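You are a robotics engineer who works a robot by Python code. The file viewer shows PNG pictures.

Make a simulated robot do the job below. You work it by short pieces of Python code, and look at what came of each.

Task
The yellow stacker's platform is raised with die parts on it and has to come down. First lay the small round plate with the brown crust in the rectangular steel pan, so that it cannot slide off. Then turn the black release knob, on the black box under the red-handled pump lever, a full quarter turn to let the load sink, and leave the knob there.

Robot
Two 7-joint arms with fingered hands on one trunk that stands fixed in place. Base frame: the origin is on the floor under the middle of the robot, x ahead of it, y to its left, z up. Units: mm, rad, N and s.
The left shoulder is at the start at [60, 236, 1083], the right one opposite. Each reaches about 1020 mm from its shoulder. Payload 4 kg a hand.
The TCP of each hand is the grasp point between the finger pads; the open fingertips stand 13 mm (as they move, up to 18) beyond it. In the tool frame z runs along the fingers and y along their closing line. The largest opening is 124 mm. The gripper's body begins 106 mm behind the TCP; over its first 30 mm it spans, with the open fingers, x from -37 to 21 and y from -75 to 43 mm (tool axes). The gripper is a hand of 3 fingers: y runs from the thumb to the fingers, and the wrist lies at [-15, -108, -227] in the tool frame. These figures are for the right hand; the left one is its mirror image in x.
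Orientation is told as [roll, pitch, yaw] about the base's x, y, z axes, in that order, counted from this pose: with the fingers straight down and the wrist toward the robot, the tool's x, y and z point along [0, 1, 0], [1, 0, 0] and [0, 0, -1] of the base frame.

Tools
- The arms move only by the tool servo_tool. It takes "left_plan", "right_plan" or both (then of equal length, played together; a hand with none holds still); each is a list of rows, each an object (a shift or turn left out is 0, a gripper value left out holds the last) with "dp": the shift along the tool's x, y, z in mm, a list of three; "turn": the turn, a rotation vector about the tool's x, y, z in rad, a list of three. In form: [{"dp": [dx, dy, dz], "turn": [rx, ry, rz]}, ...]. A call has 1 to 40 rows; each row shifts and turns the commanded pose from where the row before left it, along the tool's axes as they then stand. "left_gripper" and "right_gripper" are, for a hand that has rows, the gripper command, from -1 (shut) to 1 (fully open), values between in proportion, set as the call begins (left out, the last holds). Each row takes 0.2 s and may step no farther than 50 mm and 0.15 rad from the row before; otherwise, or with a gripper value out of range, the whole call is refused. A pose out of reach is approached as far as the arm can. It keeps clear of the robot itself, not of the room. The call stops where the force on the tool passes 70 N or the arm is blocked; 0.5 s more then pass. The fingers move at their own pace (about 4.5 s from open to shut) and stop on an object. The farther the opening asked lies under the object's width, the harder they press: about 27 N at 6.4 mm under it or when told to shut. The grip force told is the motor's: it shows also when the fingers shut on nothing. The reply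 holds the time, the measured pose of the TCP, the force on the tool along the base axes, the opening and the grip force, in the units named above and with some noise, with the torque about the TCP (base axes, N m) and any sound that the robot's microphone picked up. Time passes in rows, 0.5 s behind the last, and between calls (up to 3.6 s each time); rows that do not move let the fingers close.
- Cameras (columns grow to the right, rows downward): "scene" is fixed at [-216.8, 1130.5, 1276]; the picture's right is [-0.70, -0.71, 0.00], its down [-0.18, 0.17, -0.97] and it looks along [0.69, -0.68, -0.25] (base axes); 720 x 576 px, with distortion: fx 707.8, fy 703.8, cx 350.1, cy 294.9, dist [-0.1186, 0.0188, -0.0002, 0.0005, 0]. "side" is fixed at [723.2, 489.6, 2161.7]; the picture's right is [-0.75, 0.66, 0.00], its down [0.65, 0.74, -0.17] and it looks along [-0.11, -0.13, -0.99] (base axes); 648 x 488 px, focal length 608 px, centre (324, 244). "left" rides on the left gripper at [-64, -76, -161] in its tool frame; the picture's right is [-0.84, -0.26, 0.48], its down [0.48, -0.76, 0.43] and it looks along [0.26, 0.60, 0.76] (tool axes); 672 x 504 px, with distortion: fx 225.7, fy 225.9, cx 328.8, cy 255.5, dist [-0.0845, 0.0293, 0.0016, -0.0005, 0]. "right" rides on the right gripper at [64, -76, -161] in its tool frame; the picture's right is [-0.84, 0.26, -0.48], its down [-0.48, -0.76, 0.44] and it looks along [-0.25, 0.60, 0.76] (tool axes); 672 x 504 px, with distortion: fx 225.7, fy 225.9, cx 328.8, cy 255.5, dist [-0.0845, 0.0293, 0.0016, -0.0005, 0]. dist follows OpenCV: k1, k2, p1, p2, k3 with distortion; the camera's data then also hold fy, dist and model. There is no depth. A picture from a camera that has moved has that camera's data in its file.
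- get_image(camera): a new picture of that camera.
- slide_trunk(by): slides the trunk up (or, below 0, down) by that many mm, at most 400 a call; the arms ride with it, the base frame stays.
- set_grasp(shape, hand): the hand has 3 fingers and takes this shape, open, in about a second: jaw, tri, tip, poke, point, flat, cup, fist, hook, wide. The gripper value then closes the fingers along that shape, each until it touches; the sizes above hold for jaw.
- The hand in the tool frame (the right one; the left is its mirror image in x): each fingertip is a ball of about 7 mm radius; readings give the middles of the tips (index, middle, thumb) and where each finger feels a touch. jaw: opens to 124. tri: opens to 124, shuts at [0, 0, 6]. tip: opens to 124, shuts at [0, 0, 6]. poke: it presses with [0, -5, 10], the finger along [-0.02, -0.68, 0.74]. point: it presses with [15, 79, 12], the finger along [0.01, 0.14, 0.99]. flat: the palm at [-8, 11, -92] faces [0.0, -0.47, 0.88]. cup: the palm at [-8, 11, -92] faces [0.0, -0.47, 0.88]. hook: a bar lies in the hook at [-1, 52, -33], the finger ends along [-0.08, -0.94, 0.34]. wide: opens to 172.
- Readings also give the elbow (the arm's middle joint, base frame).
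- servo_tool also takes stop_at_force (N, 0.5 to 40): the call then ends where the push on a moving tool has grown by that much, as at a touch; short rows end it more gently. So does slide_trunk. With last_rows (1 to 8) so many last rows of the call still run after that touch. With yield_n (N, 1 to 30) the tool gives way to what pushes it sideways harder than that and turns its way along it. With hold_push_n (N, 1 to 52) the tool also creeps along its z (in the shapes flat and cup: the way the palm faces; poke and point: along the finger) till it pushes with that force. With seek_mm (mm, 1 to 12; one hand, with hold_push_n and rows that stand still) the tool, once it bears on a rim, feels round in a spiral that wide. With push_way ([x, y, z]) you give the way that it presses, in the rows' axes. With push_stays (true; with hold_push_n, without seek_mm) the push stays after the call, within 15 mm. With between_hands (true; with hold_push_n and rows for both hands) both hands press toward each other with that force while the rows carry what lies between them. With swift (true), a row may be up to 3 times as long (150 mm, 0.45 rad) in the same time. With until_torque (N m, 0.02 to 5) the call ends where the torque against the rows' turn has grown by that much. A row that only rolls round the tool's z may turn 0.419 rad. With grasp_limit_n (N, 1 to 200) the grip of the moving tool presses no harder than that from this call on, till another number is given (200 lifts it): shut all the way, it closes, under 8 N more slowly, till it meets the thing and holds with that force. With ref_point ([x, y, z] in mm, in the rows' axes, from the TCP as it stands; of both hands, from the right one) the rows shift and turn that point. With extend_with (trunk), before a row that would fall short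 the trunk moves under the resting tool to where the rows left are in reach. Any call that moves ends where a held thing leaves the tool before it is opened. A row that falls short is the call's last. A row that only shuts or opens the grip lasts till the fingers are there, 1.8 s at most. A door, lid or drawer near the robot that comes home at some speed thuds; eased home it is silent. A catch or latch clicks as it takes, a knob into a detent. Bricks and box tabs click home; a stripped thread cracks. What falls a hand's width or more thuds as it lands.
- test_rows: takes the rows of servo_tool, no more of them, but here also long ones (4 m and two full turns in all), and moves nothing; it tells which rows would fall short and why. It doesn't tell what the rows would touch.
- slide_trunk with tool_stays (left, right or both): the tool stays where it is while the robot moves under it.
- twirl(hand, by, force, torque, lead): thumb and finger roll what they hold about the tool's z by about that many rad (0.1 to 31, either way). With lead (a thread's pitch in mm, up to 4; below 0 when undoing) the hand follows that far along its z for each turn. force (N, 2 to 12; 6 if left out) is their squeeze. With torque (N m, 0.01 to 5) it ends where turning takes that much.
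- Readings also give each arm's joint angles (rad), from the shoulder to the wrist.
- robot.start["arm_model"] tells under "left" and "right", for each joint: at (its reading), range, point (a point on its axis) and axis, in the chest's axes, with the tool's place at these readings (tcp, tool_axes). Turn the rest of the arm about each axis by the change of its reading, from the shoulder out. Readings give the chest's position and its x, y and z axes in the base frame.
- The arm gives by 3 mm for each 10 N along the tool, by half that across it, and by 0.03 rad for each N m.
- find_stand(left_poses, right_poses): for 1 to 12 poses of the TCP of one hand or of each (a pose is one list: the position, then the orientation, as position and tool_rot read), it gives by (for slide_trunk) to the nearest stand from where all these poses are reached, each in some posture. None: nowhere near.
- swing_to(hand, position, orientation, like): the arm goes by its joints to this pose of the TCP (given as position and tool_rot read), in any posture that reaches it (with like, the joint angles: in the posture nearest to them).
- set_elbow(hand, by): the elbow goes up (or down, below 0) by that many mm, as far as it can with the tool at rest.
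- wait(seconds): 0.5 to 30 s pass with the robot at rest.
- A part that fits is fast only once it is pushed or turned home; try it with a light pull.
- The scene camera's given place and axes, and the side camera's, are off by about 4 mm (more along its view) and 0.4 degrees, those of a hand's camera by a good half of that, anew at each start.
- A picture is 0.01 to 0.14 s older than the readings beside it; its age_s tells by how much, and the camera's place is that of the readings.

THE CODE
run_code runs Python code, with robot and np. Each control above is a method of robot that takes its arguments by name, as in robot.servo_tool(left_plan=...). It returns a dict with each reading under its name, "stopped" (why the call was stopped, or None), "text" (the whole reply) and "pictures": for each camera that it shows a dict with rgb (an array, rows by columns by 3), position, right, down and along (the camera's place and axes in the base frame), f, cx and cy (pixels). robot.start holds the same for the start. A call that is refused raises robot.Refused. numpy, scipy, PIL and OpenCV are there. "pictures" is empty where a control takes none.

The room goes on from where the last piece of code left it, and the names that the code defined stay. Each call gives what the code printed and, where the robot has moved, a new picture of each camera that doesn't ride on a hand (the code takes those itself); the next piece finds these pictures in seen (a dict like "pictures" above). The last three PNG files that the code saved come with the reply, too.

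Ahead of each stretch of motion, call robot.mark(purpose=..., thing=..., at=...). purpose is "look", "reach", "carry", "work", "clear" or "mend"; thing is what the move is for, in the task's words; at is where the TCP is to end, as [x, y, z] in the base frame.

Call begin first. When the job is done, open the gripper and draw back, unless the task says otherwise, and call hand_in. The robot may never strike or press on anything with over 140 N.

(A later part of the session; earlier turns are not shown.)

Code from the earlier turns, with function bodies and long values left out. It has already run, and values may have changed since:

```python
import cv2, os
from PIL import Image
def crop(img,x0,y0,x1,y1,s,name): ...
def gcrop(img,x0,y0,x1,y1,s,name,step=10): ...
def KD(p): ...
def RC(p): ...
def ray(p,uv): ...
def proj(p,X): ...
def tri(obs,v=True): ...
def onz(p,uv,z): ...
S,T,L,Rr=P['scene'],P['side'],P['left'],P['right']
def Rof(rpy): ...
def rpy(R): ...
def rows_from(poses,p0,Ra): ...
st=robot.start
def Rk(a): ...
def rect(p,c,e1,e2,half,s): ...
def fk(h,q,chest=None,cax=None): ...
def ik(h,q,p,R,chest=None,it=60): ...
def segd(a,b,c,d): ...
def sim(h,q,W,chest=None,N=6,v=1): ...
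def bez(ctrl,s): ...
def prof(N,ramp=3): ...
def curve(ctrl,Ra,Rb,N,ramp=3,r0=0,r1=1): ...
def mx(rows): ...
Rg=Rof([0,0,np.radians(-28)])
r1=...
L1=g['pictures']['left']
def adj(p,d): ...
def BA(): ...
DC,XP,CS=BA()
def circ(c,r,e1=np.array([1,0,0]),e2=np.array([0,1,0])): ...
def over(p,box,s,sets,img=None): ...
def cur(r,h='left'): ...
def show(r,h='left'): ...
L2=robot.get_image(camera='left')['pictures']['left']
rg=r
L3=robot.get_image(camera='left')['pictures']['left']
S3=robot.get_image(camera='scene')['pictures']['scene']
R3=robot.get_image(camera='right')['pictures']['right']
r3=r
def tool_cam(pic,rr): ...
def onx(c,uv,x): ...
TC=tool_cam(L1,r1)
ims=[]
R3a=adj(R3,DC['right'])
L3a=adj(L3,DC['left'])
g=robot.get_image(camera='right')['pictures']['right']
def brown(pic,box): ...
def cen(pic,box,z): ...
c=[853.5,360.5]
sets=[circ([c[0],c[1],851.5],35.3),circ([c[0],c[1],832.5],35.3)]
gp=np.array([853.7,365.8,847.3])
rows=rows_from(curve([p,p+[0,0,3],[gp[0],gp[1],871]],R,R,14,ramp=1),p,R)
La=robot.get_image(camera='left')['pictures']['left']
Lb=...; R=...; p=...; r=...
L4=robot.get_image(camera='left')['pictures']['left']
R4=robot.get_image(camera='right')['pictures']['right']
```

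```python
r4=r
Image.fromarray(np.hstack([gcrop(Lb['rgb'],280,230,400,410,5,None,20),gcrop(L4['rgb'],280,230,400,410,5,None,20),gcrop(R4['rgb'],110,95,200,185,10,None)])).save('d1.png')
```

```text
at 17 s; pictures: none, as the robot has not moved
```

View /workdir/runs/start0/d1.png

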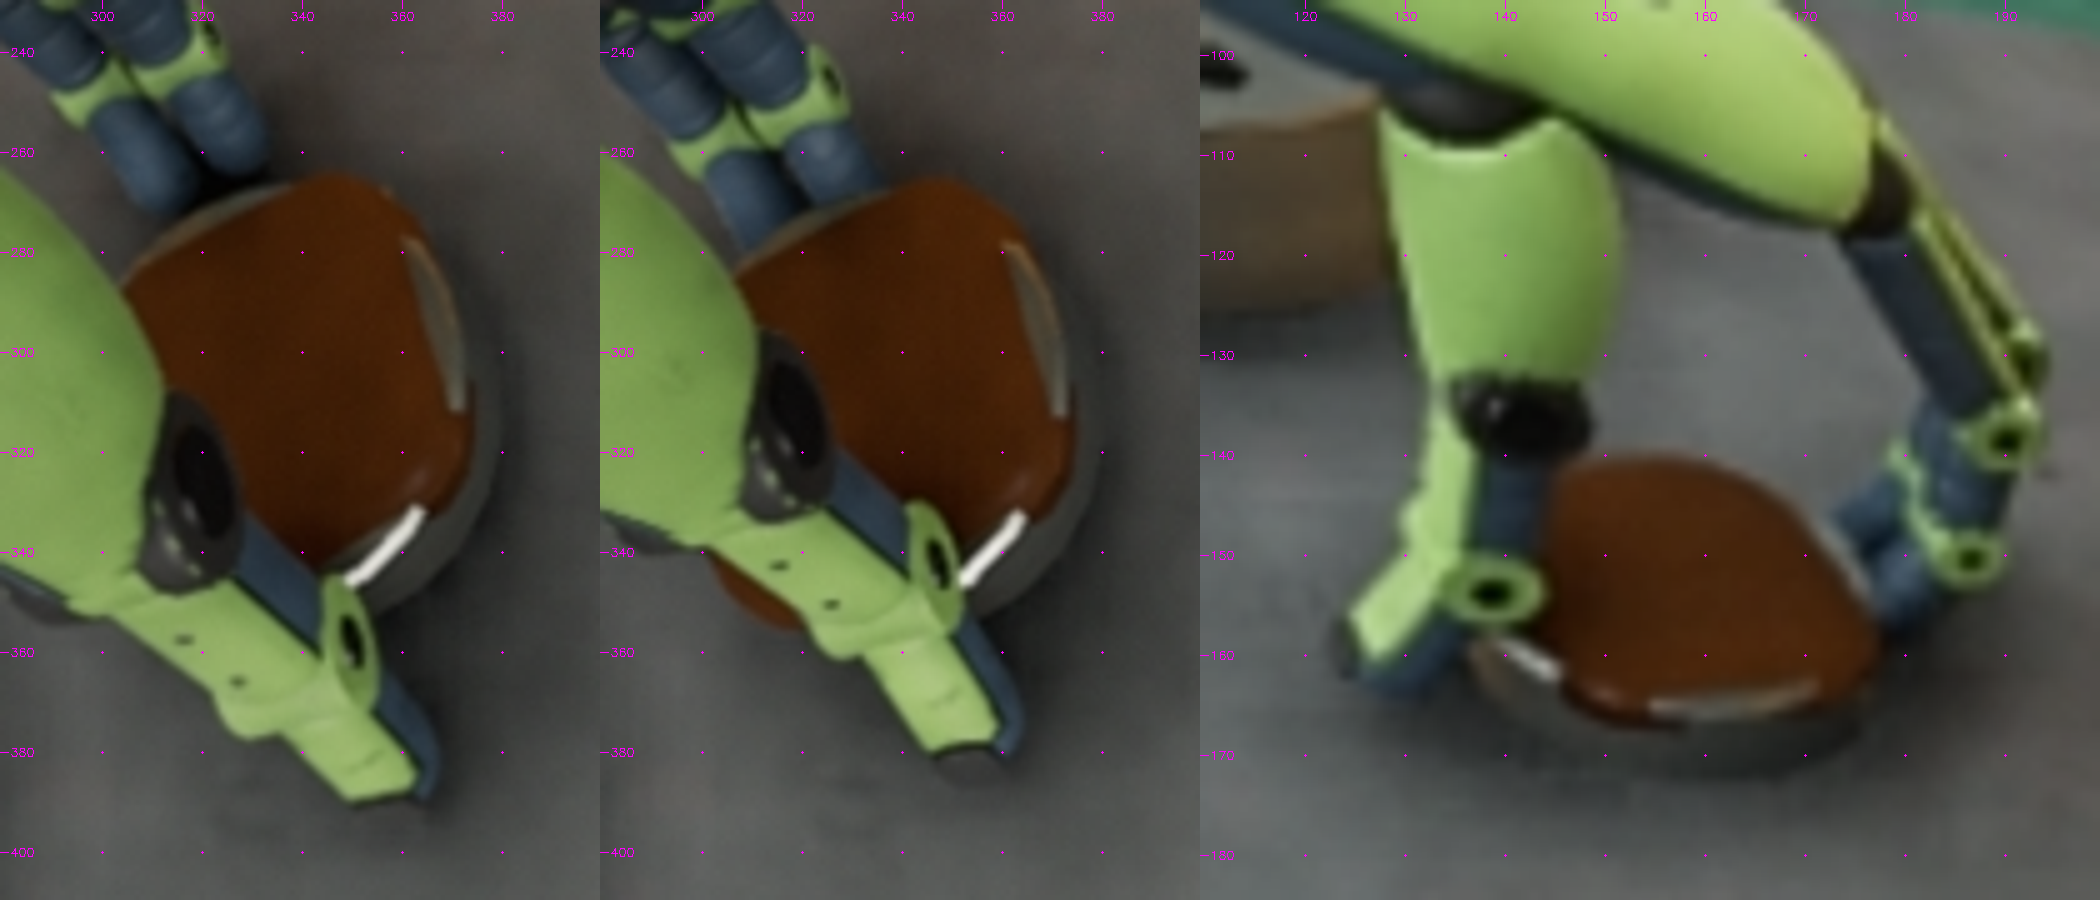

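```python
p,R=cur(r4)
robot.mark(purpose='mend',thing='small round plate with the brown crust',at=(p+R@[0,17,0]).tolist())
rows=[{}]*4+[{'dp':[0,d,0]} for d in (2.5,4,4,4,2.5)]
r=robot.servo_tool(left_plan=rows,left_gripper=1);show(r)
La=robot.get_image(camera='left')['pictures']['left']
r=robot.servo_tool(left_plan=[{}]*6,left_gripper=-1,grasp_limit_n=18);show(r)
L5=robot.get_image(camera='left')['pictures']['left'];R5=robot.get_image(camera='right')['pictures']['right']
Image.fromarray(np.hstack([gcrop(La['rgb'],280,240,400,420,5,None,20),gcrop(L5['rgb'],280,240,400,420,5,None,20),gcrop(R5['rgb'],120,95,200,185,10,None)])).save('d2.png')
```

```text
t: 20.5
left_position: [868.5, 357.2, 847.2]
left_tool_rot: [0.001, 0.003, -0.49]
left_force: [-0.7, -0.5, 1.2]
left_wrist_torque: [0.0, 0.0, -0.02]
left_opening: 115.9
left_grasp_force: 0.1
left_shape: jaw
left_fingertips: [[-7.3, 68.9, 4.6], [8.9, 68.7, 5.4], [-0.1, -69.1, 2.3]]
left_joint angles: [0.307, 1.124, 0.183, 0.777, -0.045, 0.702, -0.836]
left_elbow: [418.1, 382.8, 1174.5]
left joints allow a turn about the tool's z of: [0.175, -1.745]
chest position: [3.3, 0.4, 1082.4]
stopped None
t: 25.7
left_position: [867.6, 357.3, 848.5]
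left_tool_rot: [-0.001, 0.01, -0.489]
left_force: [-3.2, 2.0, 3.6]
left_mean force: [-1.39, 0.83, 1.99]
left_wrist_torque: [0.11, 0.21, -0.01]
left_opening: 64.0
left_grasp_force: 17.9
left_shape: jaw
left_fingertips: [[-8.1, 25.2, 5.6], [9.6, 25.2, 5.5], [1.2, -59.3, 3.7]]
left_touch: [[-7.3, 21.6, 5.4], [7.4, 20.0, 5.2], [-0.7, -49.1, -3.0]]
left_joint angles: [0.304, 1.124, 0.178, 0.77, -0.047, 0.712, -0.831]
left_elbow: [420.0, 381.6, 1175.7]
left joints allow a turn about the tool's z of: [0.175, -1.745]
chest position: [2.8, 0.4, 1082.4]
stopped None
at 26 s; pictures: scene, side, d2.png
```

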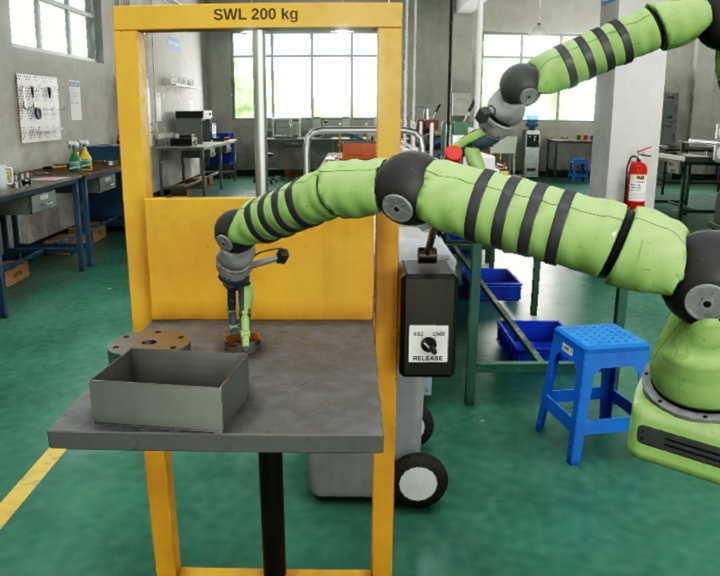

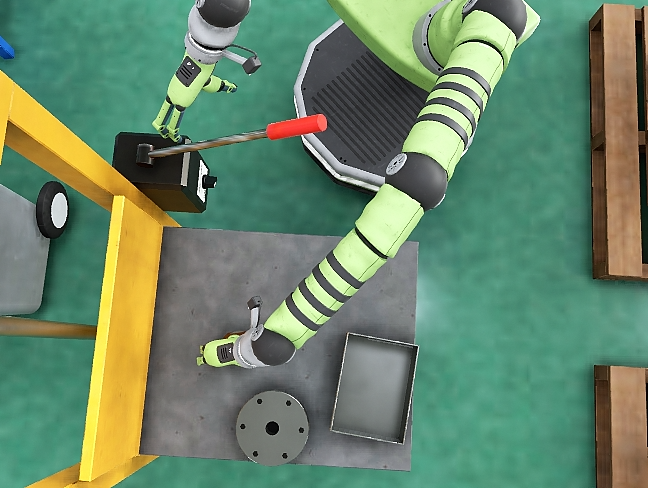

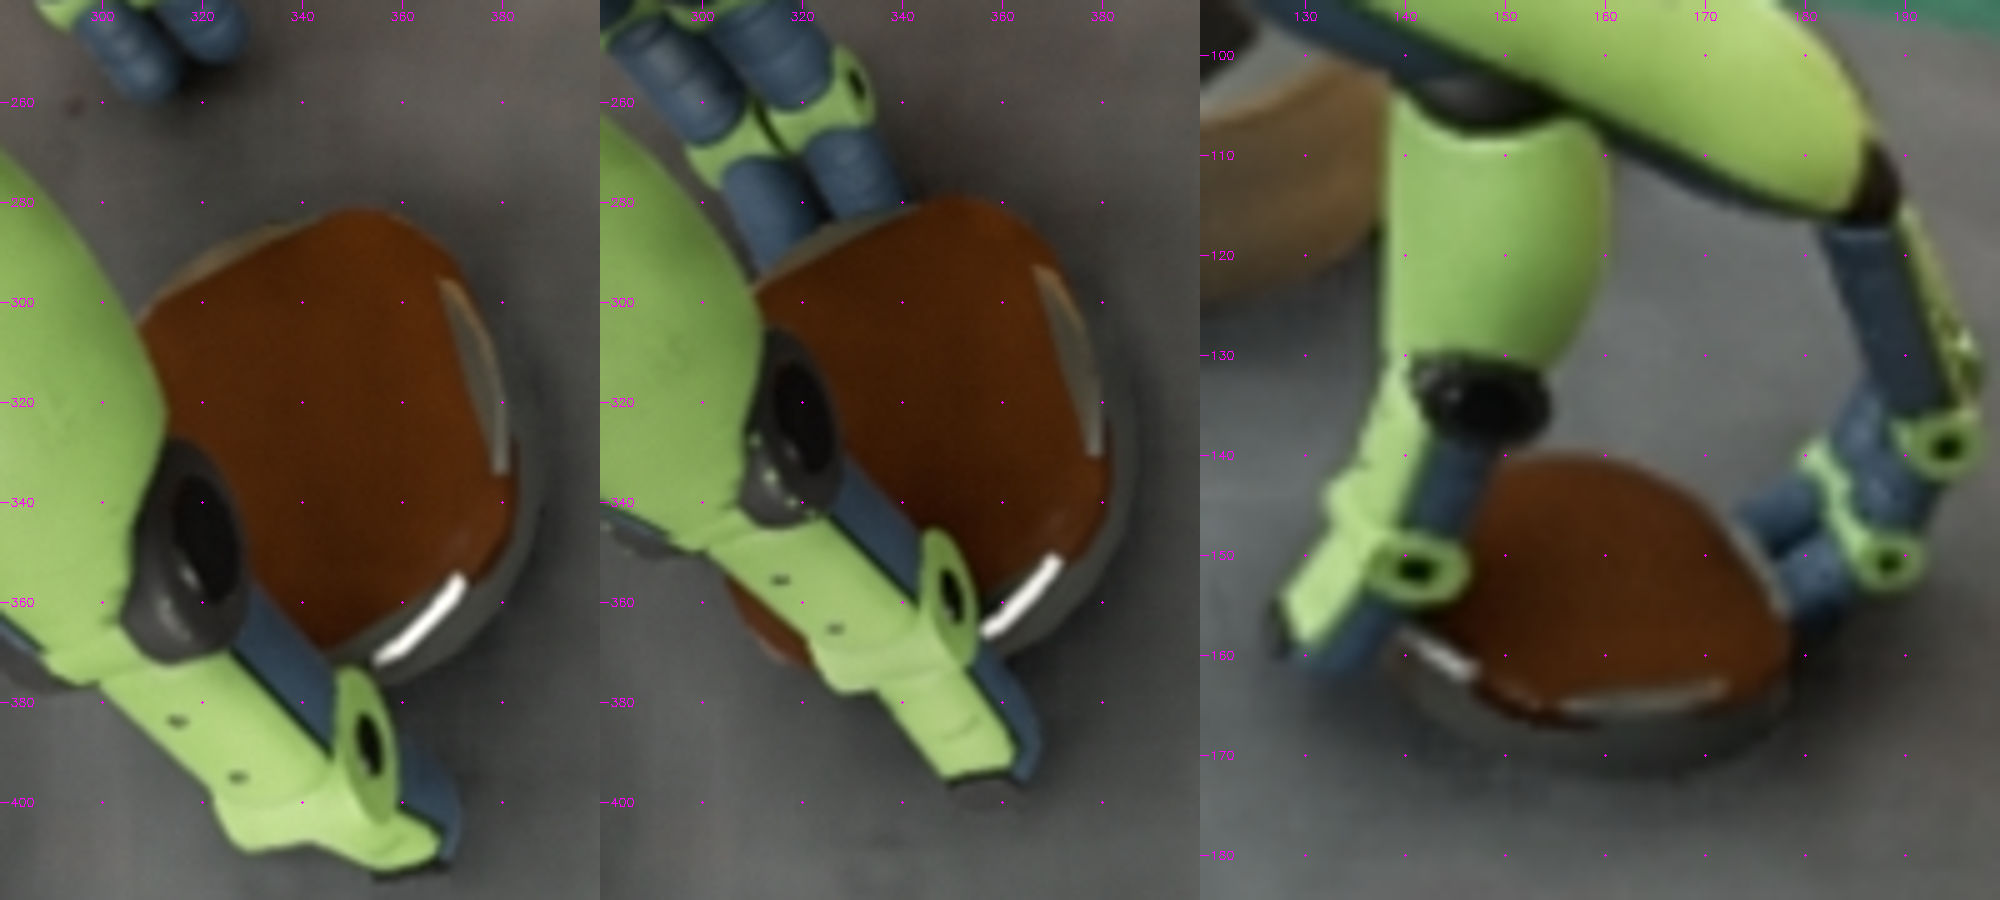

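```python
r5=r;p,R=cur(r5)
robot.mark(purpose='mend',thing='small round plate with the brown crust',at=(p+R@[0,7,1]).tolist())
rows=[{}]*5+[{'dp':[0,6*f,0],'turn':[-0.045*f,0,0]} for f in (.2,.3,.3,.2)]
r=robot.servo_tool(left_plan=rows,left_gripper=1);show(r);r6=r
La=robot.get_image(camera='left')['pictures']['left'];R5=robot.get_image(camera='right')['pictures']['right']
Image.fromarray(np.hstack([gcrop(La['rgb'],280,240,400,420,5,None,20),gcrop(R5['rgb'],120,95,220,185,10,None)])).save('d3.png')
```

```text
t: 30.3
left_position: [875.5, 355.6, 848.2]
left_tool_rot: [-0.004, -0.042, -0.489]
left_force: [0.1, 0.2, -0.3]
left_wrist_torque: [0.01, 0.0, -0.03]
left_opening: 117.9
left_grasp_force: 0.2
left_shape: jaw
left_fingertips: [[-8.0, 69.4, 5.0], [9.1, 69.3, 5.0], [0.1, -69.5, 2.2]]
left_joint angles: [0.326, 1.121, 0.216, 0.798, -0.028, 0.658, -0.869]
left_elbow: [418.1, 388.0, 1173.9]
left joints allow a turn about the tool's z of: [0.175, -1.745]
chest position: [3.3, 0.5, 1082.4]
stopped None
at 31 s; pictures: scene, side, d3.png
```

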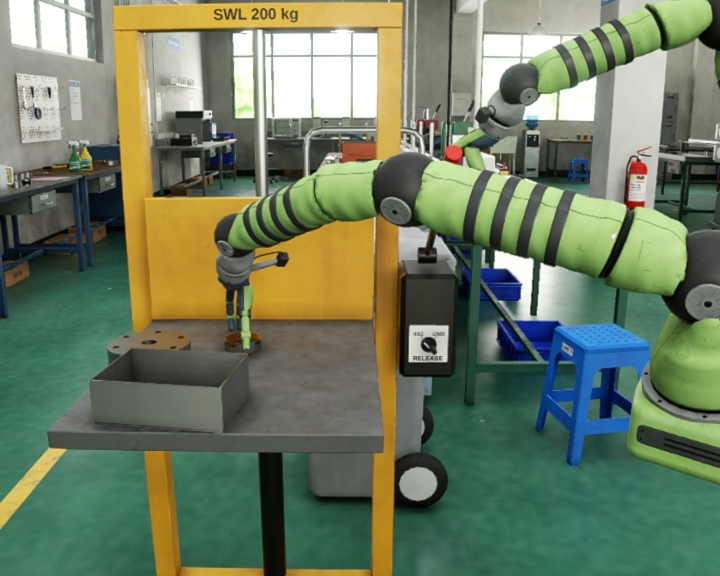

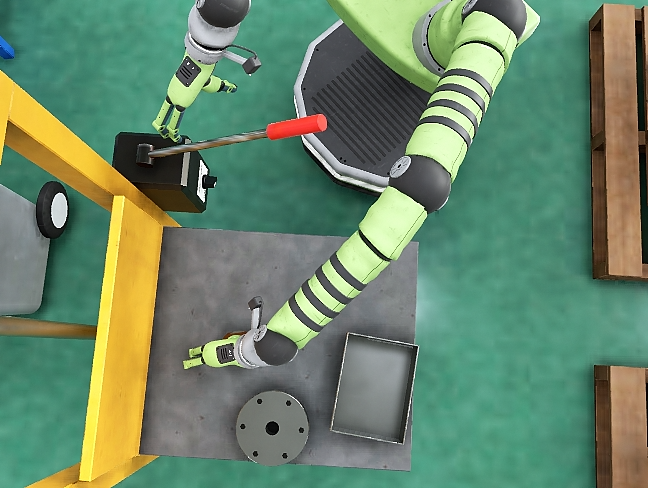

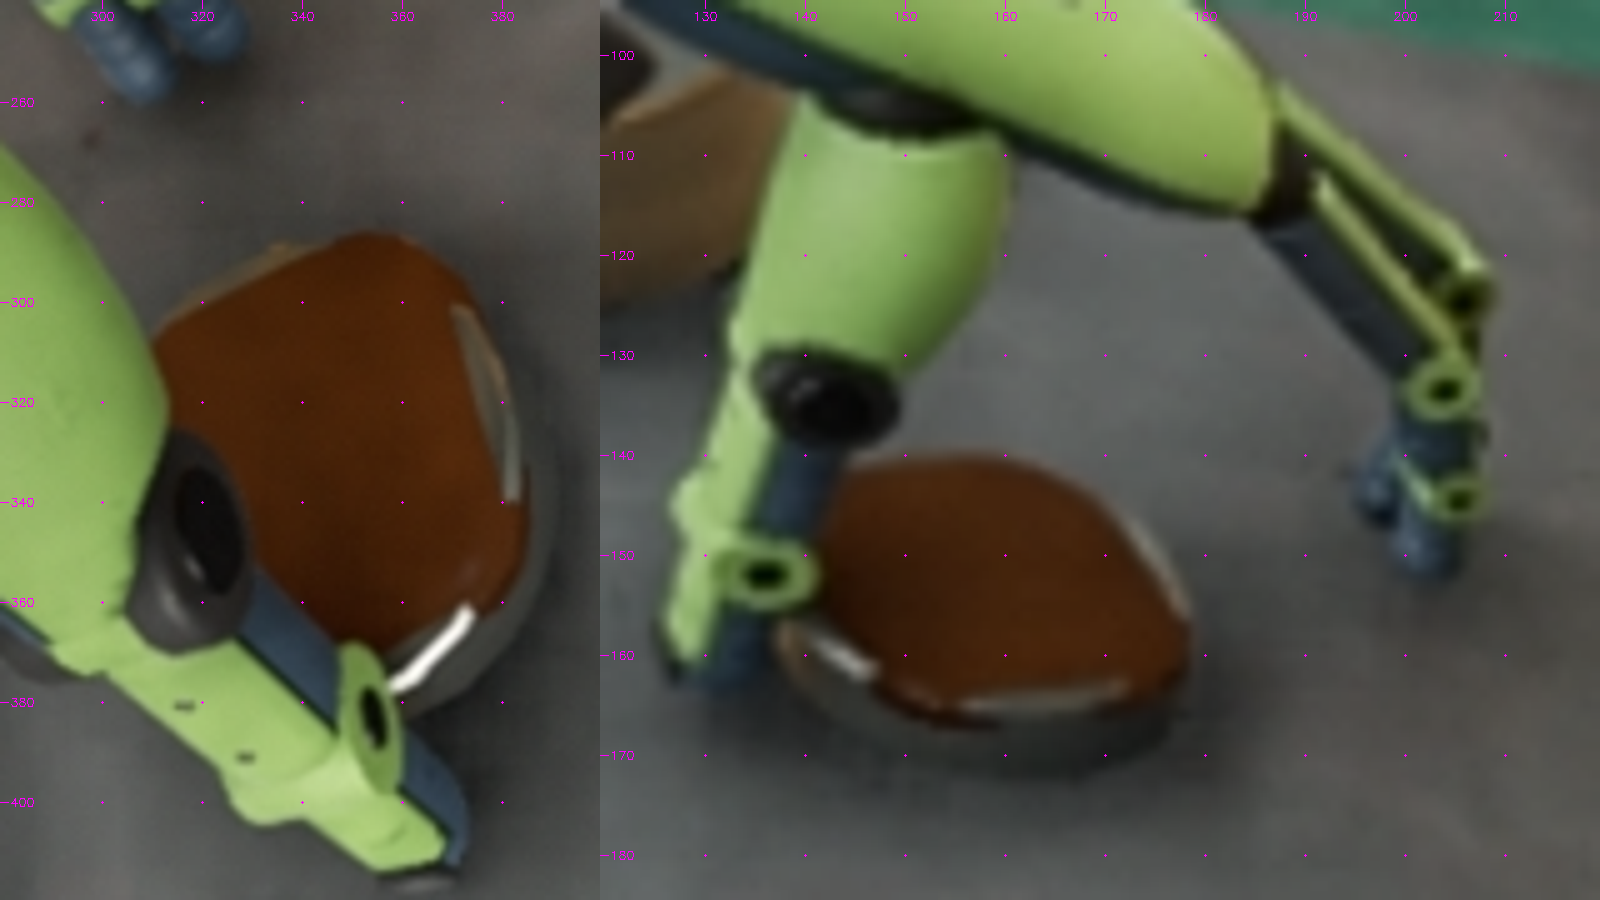

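```python
r=robot.servo_tool(left_plan=[{}]*3,left_gripper=-1,grasp_limit_n=9);show(r);r7=r
La=robot.get_image(camera='left')['pictures']['left'];R5=robot.get_image(camera='right')['pictures']['right']
Image.fromarray(np.hstack([gcrop(La['rgb'],280,240,400,420,5,None,20),gcrop(R5['rgb'],120,95,220,185,10,None)])).save('d4.png')
```

```text
t: 37.2
left_position: [872.9, 354.8, 848.1]
left_tool_rot: [-0.003, -0.039, -0.487]
left_force: [0.0, 0.6, 3.3]
left_mean force: [-1.17, 0.43, 1.13]
left_wrist_torque: [0.09, 0.16, 0.05]
left_opening: 63.0
left_grasp_force: 8.4
left_shape: jaw
left_fingertips: [[-8.6, 24.0, 4.8], [9.4, 24.0, 5.1], [0.0, -62.6, 3.2]]
left_touch: [[-6.8, 19.7, 4.9], [8.8, 19.0, 4.7], [-0.4, -50.6, -4.9]]
left_joint angles: [0.323, 1.122, 0.213, 0.792, -0.03, 0.665, -0.864]
left_elbow: [416.7, 388.6, 1172.9]
left joints allow a turn about the tool's z of: [0.175, -1.745]
chest position: [3.0, 0.4, 1082.4]
stopped None
at 37 s; pictures: scene, side, d4.png
```

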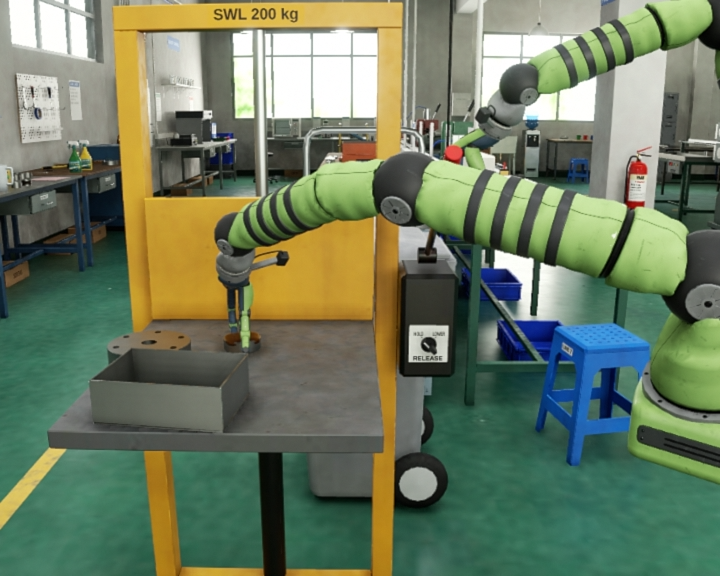

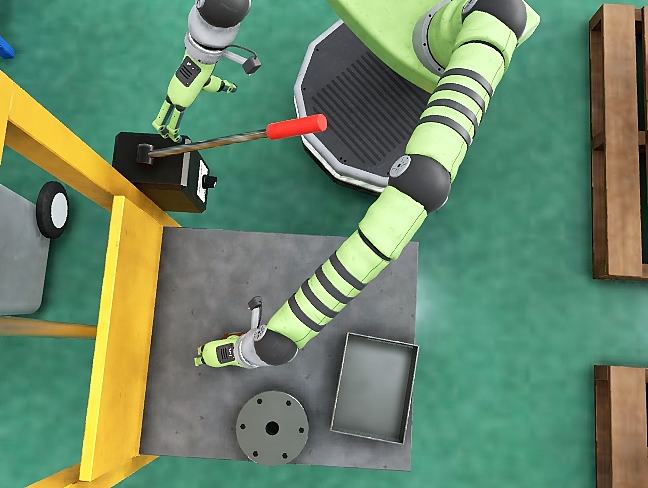

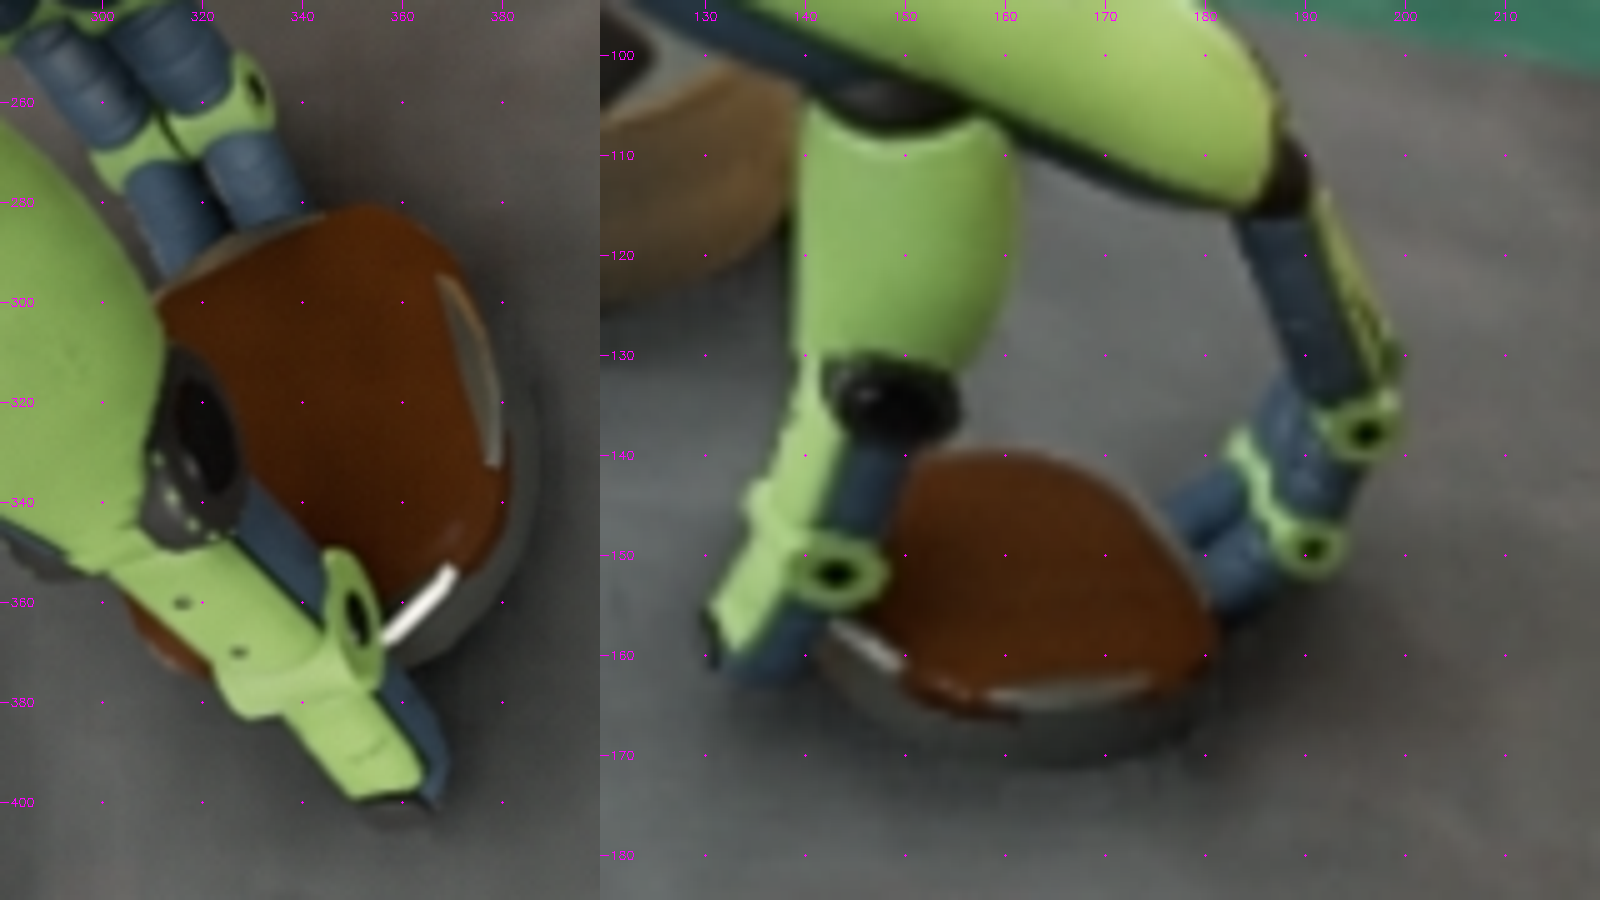

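```python
p,R=cur(r7)
cpl=p+R@[0,-15.2,0];print(cpl, cen(adj(La,DC['left']),(300,270,395,380),852))
Rg2=Rof([0,0.02,np.radians(-28)])
yh=Rg[:,1]
tgt=np.r_[(cpl-22*yh)[:2],846.0];print(tgt)
robot.mark(purpose='mend',thing='small round plate with the brown crust',at=tgt.tolist())
rows=[{}]*4+rows_from(curve([p,tgt],R,Rg2,9,ramp=2),p,R)
r=robot.servo_tool(left_plan=rows,left_gripper=1,grasp_limit_n=200);show(r);r8=r
La=robot.get_image(camera='left')['pictures']['left'];R5=robot.get_image(camera='right')['pictures']['right']
print(cen(adj(La,DC['left']),(280,230,395,380),852))
Image.fromarray(np.hstack([gcrop(La['rgb'],280,230,400,410,5,None,20),gcrop(R5['rgb'],90,95,200,185,10,None)])).save('d5.png')
```

```text
[859.477 361.908 847.507] (((858.9568481445312, 357.2071533203125), 35.77442932128906), ((856.5645751953125, 348.0141906738281), (45.582149505615234, 68.9406967163086), 78.32625579833984))
[840.053 372.236 846.   ]
t: 41.6
left_position: [841.4, 370.5, 844.6]
left_tool_rot: [0.002, 0.017, -0.489]
left_force: [0.3, 0.2, 0.0]
left_wrist_torque: [0.0, 0.0, -0.02]
left_opening: 122.8
left_grasp_force: 0.2
left_shape: jaw
left_fingertips: [[-8.0, 67.8, 5.2], [9.1, 68.8, 4.9], [-0.6, -68.9, 1.8]]
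left_joint angles: [0.346, 1.04, 0.187, 0.941, -0.044, 0.632, -0.855]
left_elbow: [404.2, 403.8, 1202.0]
left joints allow a turn about the tool's z of: [0.349, -2.094]
chest position: [3.2, 0.5, 1082.4]
stopped None
(((858.8986206054688, 361.1719970703125), 36.8250617980957), ((859.1520385742188, 359.5074462890625), (61.82145690917969, 61.81925964355469), 60.20680618286133))
at 42 s; pictures: scene, side, d5.png
```

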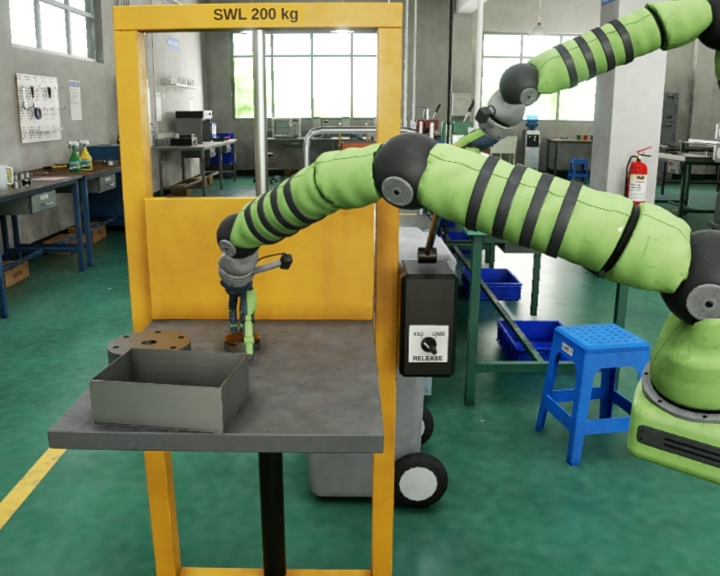

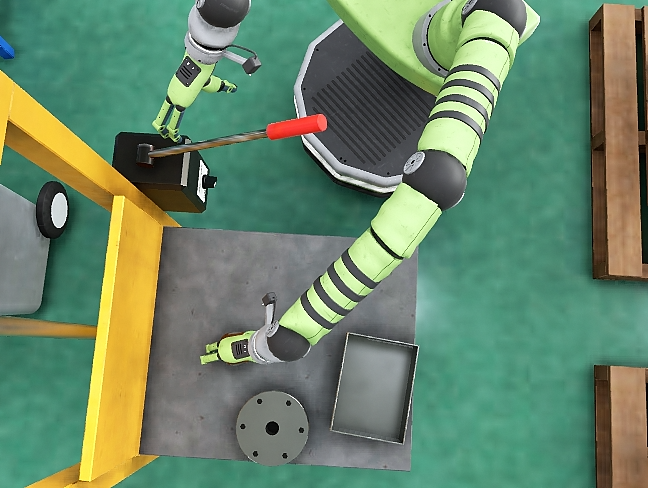

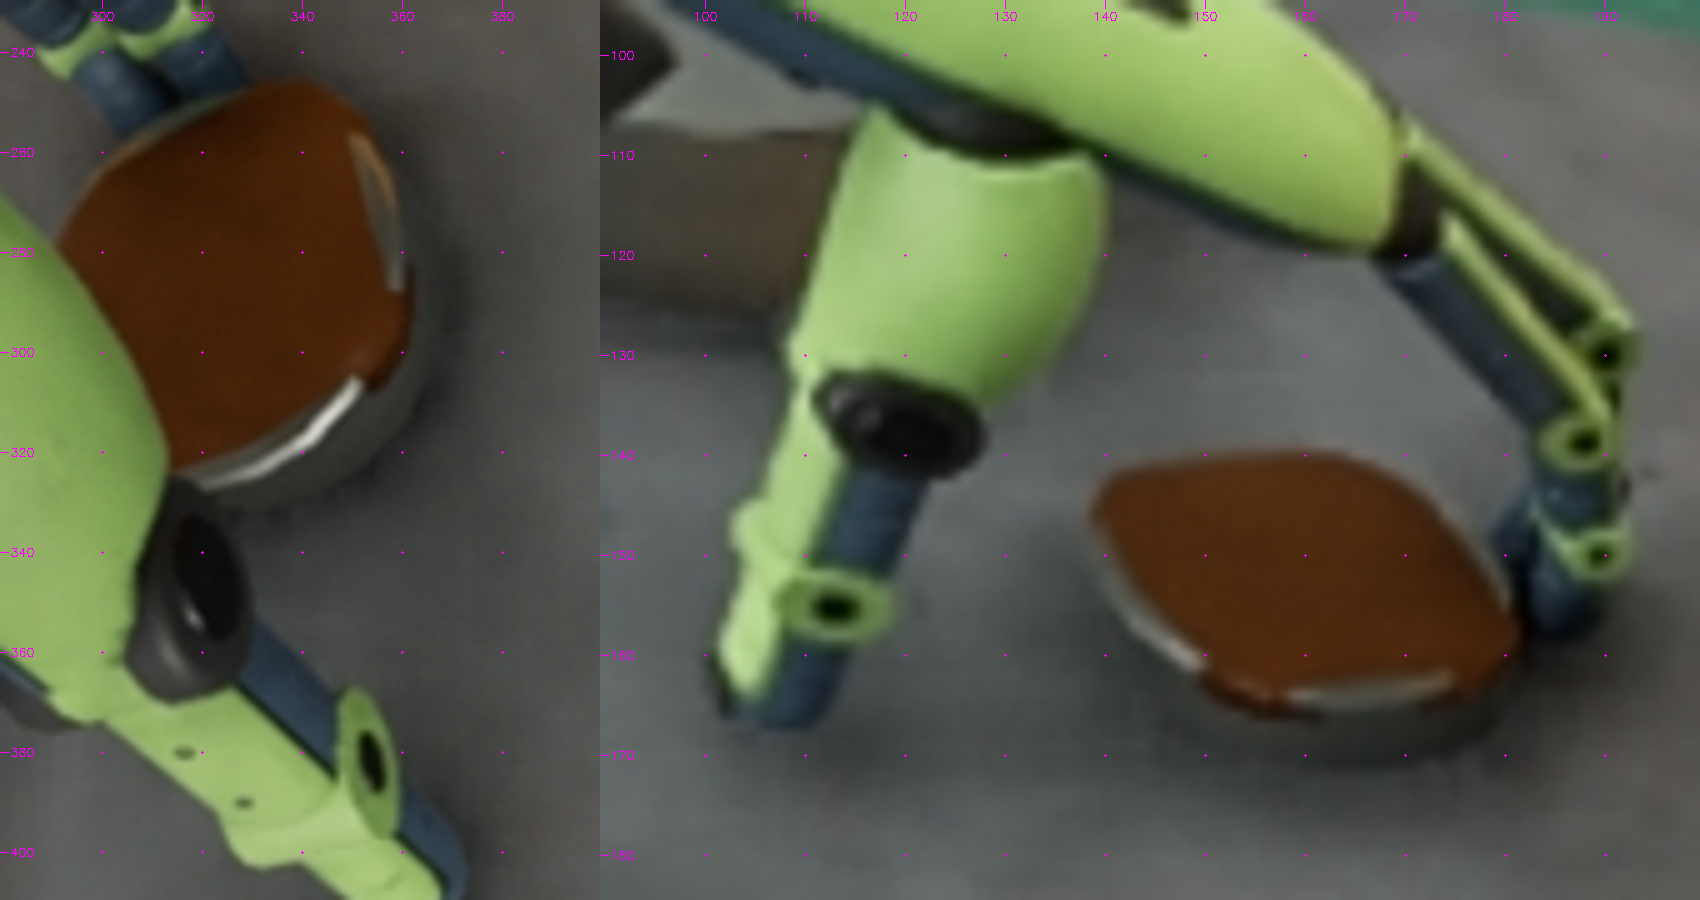

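```python
r=robot.servo_tool(left_plan=[{}]*3,left_gripper=-1);show(r);r9=r
La=robot.get_image(camera='left')['pictures']['left'];R5=robot.get_image(camera='right')['pictures']['right'];L9=La
Image.fromarray(np.hstack([gcrop(La['rgb'],280,230,400,410,5,None,20),gcrop(R5['rgb'],90,95,200,185,10,None)])).save('d6.png')
```

```text
t: 44.3
left_position: [840.2, 372.0, 847.7]
left_tool_rot: [0.002, 0.023, -0.486]
left_force: [-2.7, 0.0, 5.1]
left_mean force: [-0.13, -0.18, 1.64]
left_wrist_torque: [0.11, 0.21, 0.02]
left_opening: 71.7
left_grasp_force: 26.8
left_shape: jaw
left_fingertips: [[-8.8, 46.3, 4.7], [8.6, 48.4, 5.2], [0.4, -37.1, 7.7]]
left_touch: [[-6.0, 43.1, 5.3], [7.4, 44.1, 4.2], [-0.2, -24.4, -3.6]]
left_joint angles: [0.34, 1.038, 0.18, 0.932, -0.047, 0.644, -0.848]
left_elbow: [401.4, 402.9, 1202.1]
left joints allow a turn about the tool's z of: [0.349, -2.094]
chest position: [2.7, 0.3, 1082.4]
stopped None
at 44 s; pictures: scene, side, d6.png
```

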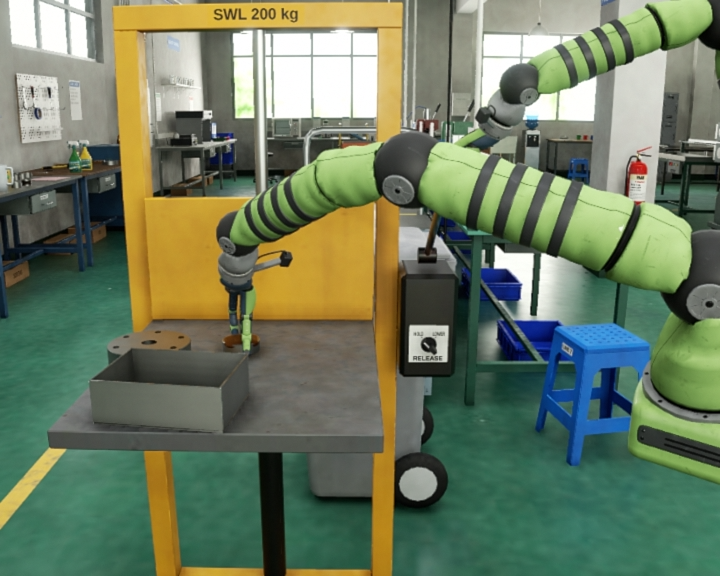

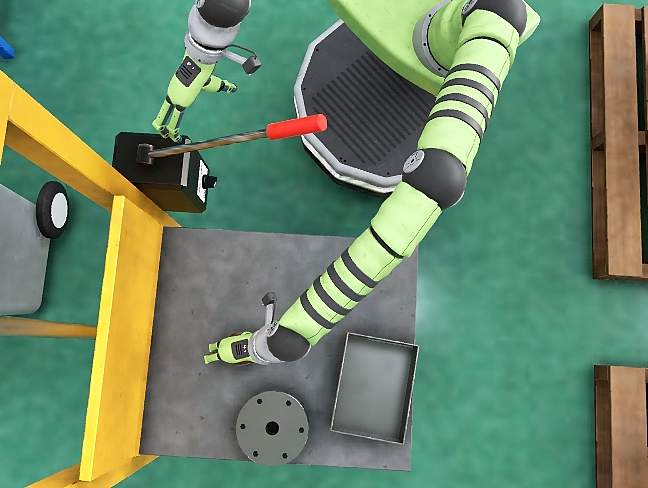

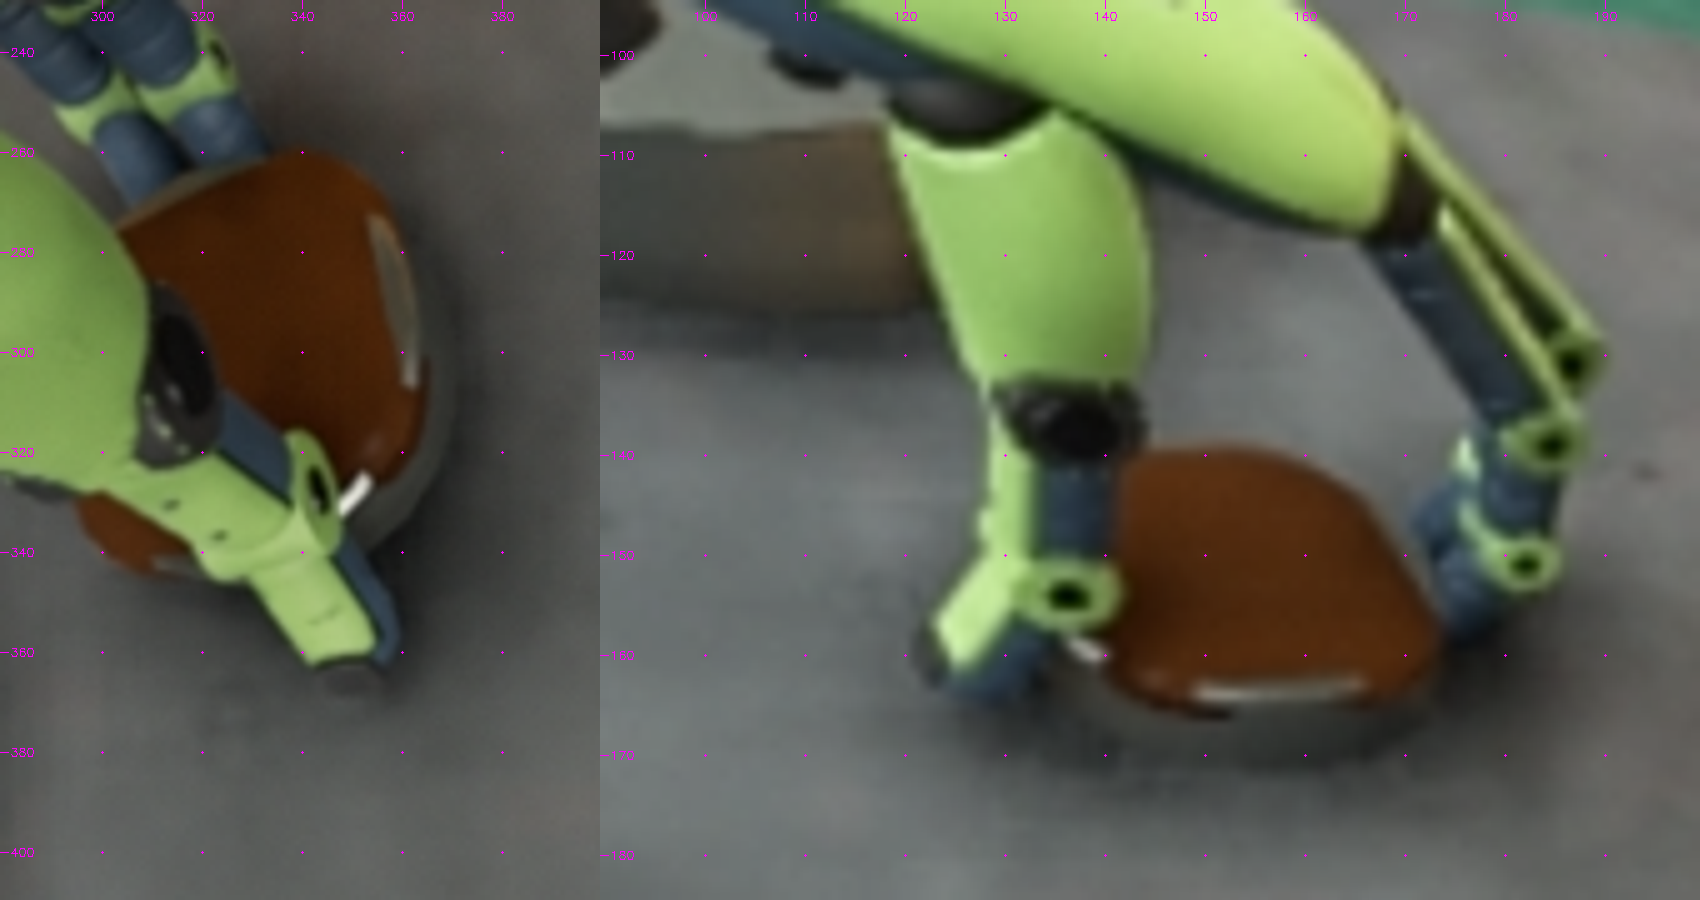

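```python
r=robot.servo_tool(left_plan=[{'dp':[0,0,-1.6]}]*5+[{}]*4);show(r);r10=r
La=robot.get_image(camera='left')['pictures']['left'];R5=robot.get_image(camera='right')['pictures']['right'];S3=robot.get_image(camera='scene')['pictures']['scene']
Image.fromarray(np.hstack([gcrop(La['rgb'],280,230,380,410,5,None,20),gcrop(R5['rgb'],110,95,200,185,10,None),gcrop(S3['rgb'],215,280,270,370,10,None)])).save('d7.png')
```

```text
t: 46.2
left_position: [841.5, 372.8, 851.0]
left_tool_rot: [0.002, 0.019, -0.489]
left_force: [0.8, -1.2, -1.0]
left_mean force: [0.17, -1.34, -0.89]
left_wrist_torque: [0.09, 0.12, 0.02]
left_opening: 69.2
left_grasp_force: 27.2
left_shape: jaw
left_fingertips: [[-7.2, 45.0, 4.4], [9.1, 47.3, 4.7], [0.2, -36.0, 8.6]]
left_touch: [[-5.8, 40.8, 5.1], [8.6, 43.3, 4.5], [-0.6, -26.8, 0.2]]
left_joint angles: [0.339, 1.031, 0.182, 0.934, -0.045, 0.649, -0.846]
left_elbow: [403.3, 401.1, 1204.1]
left joints allow a turn about the tool's z of: [0.349, -2.094]
chest position: [3.4, 0.4, 1082.4]
stopped None
at 46 s; pictures: scene, side, d7.png
```

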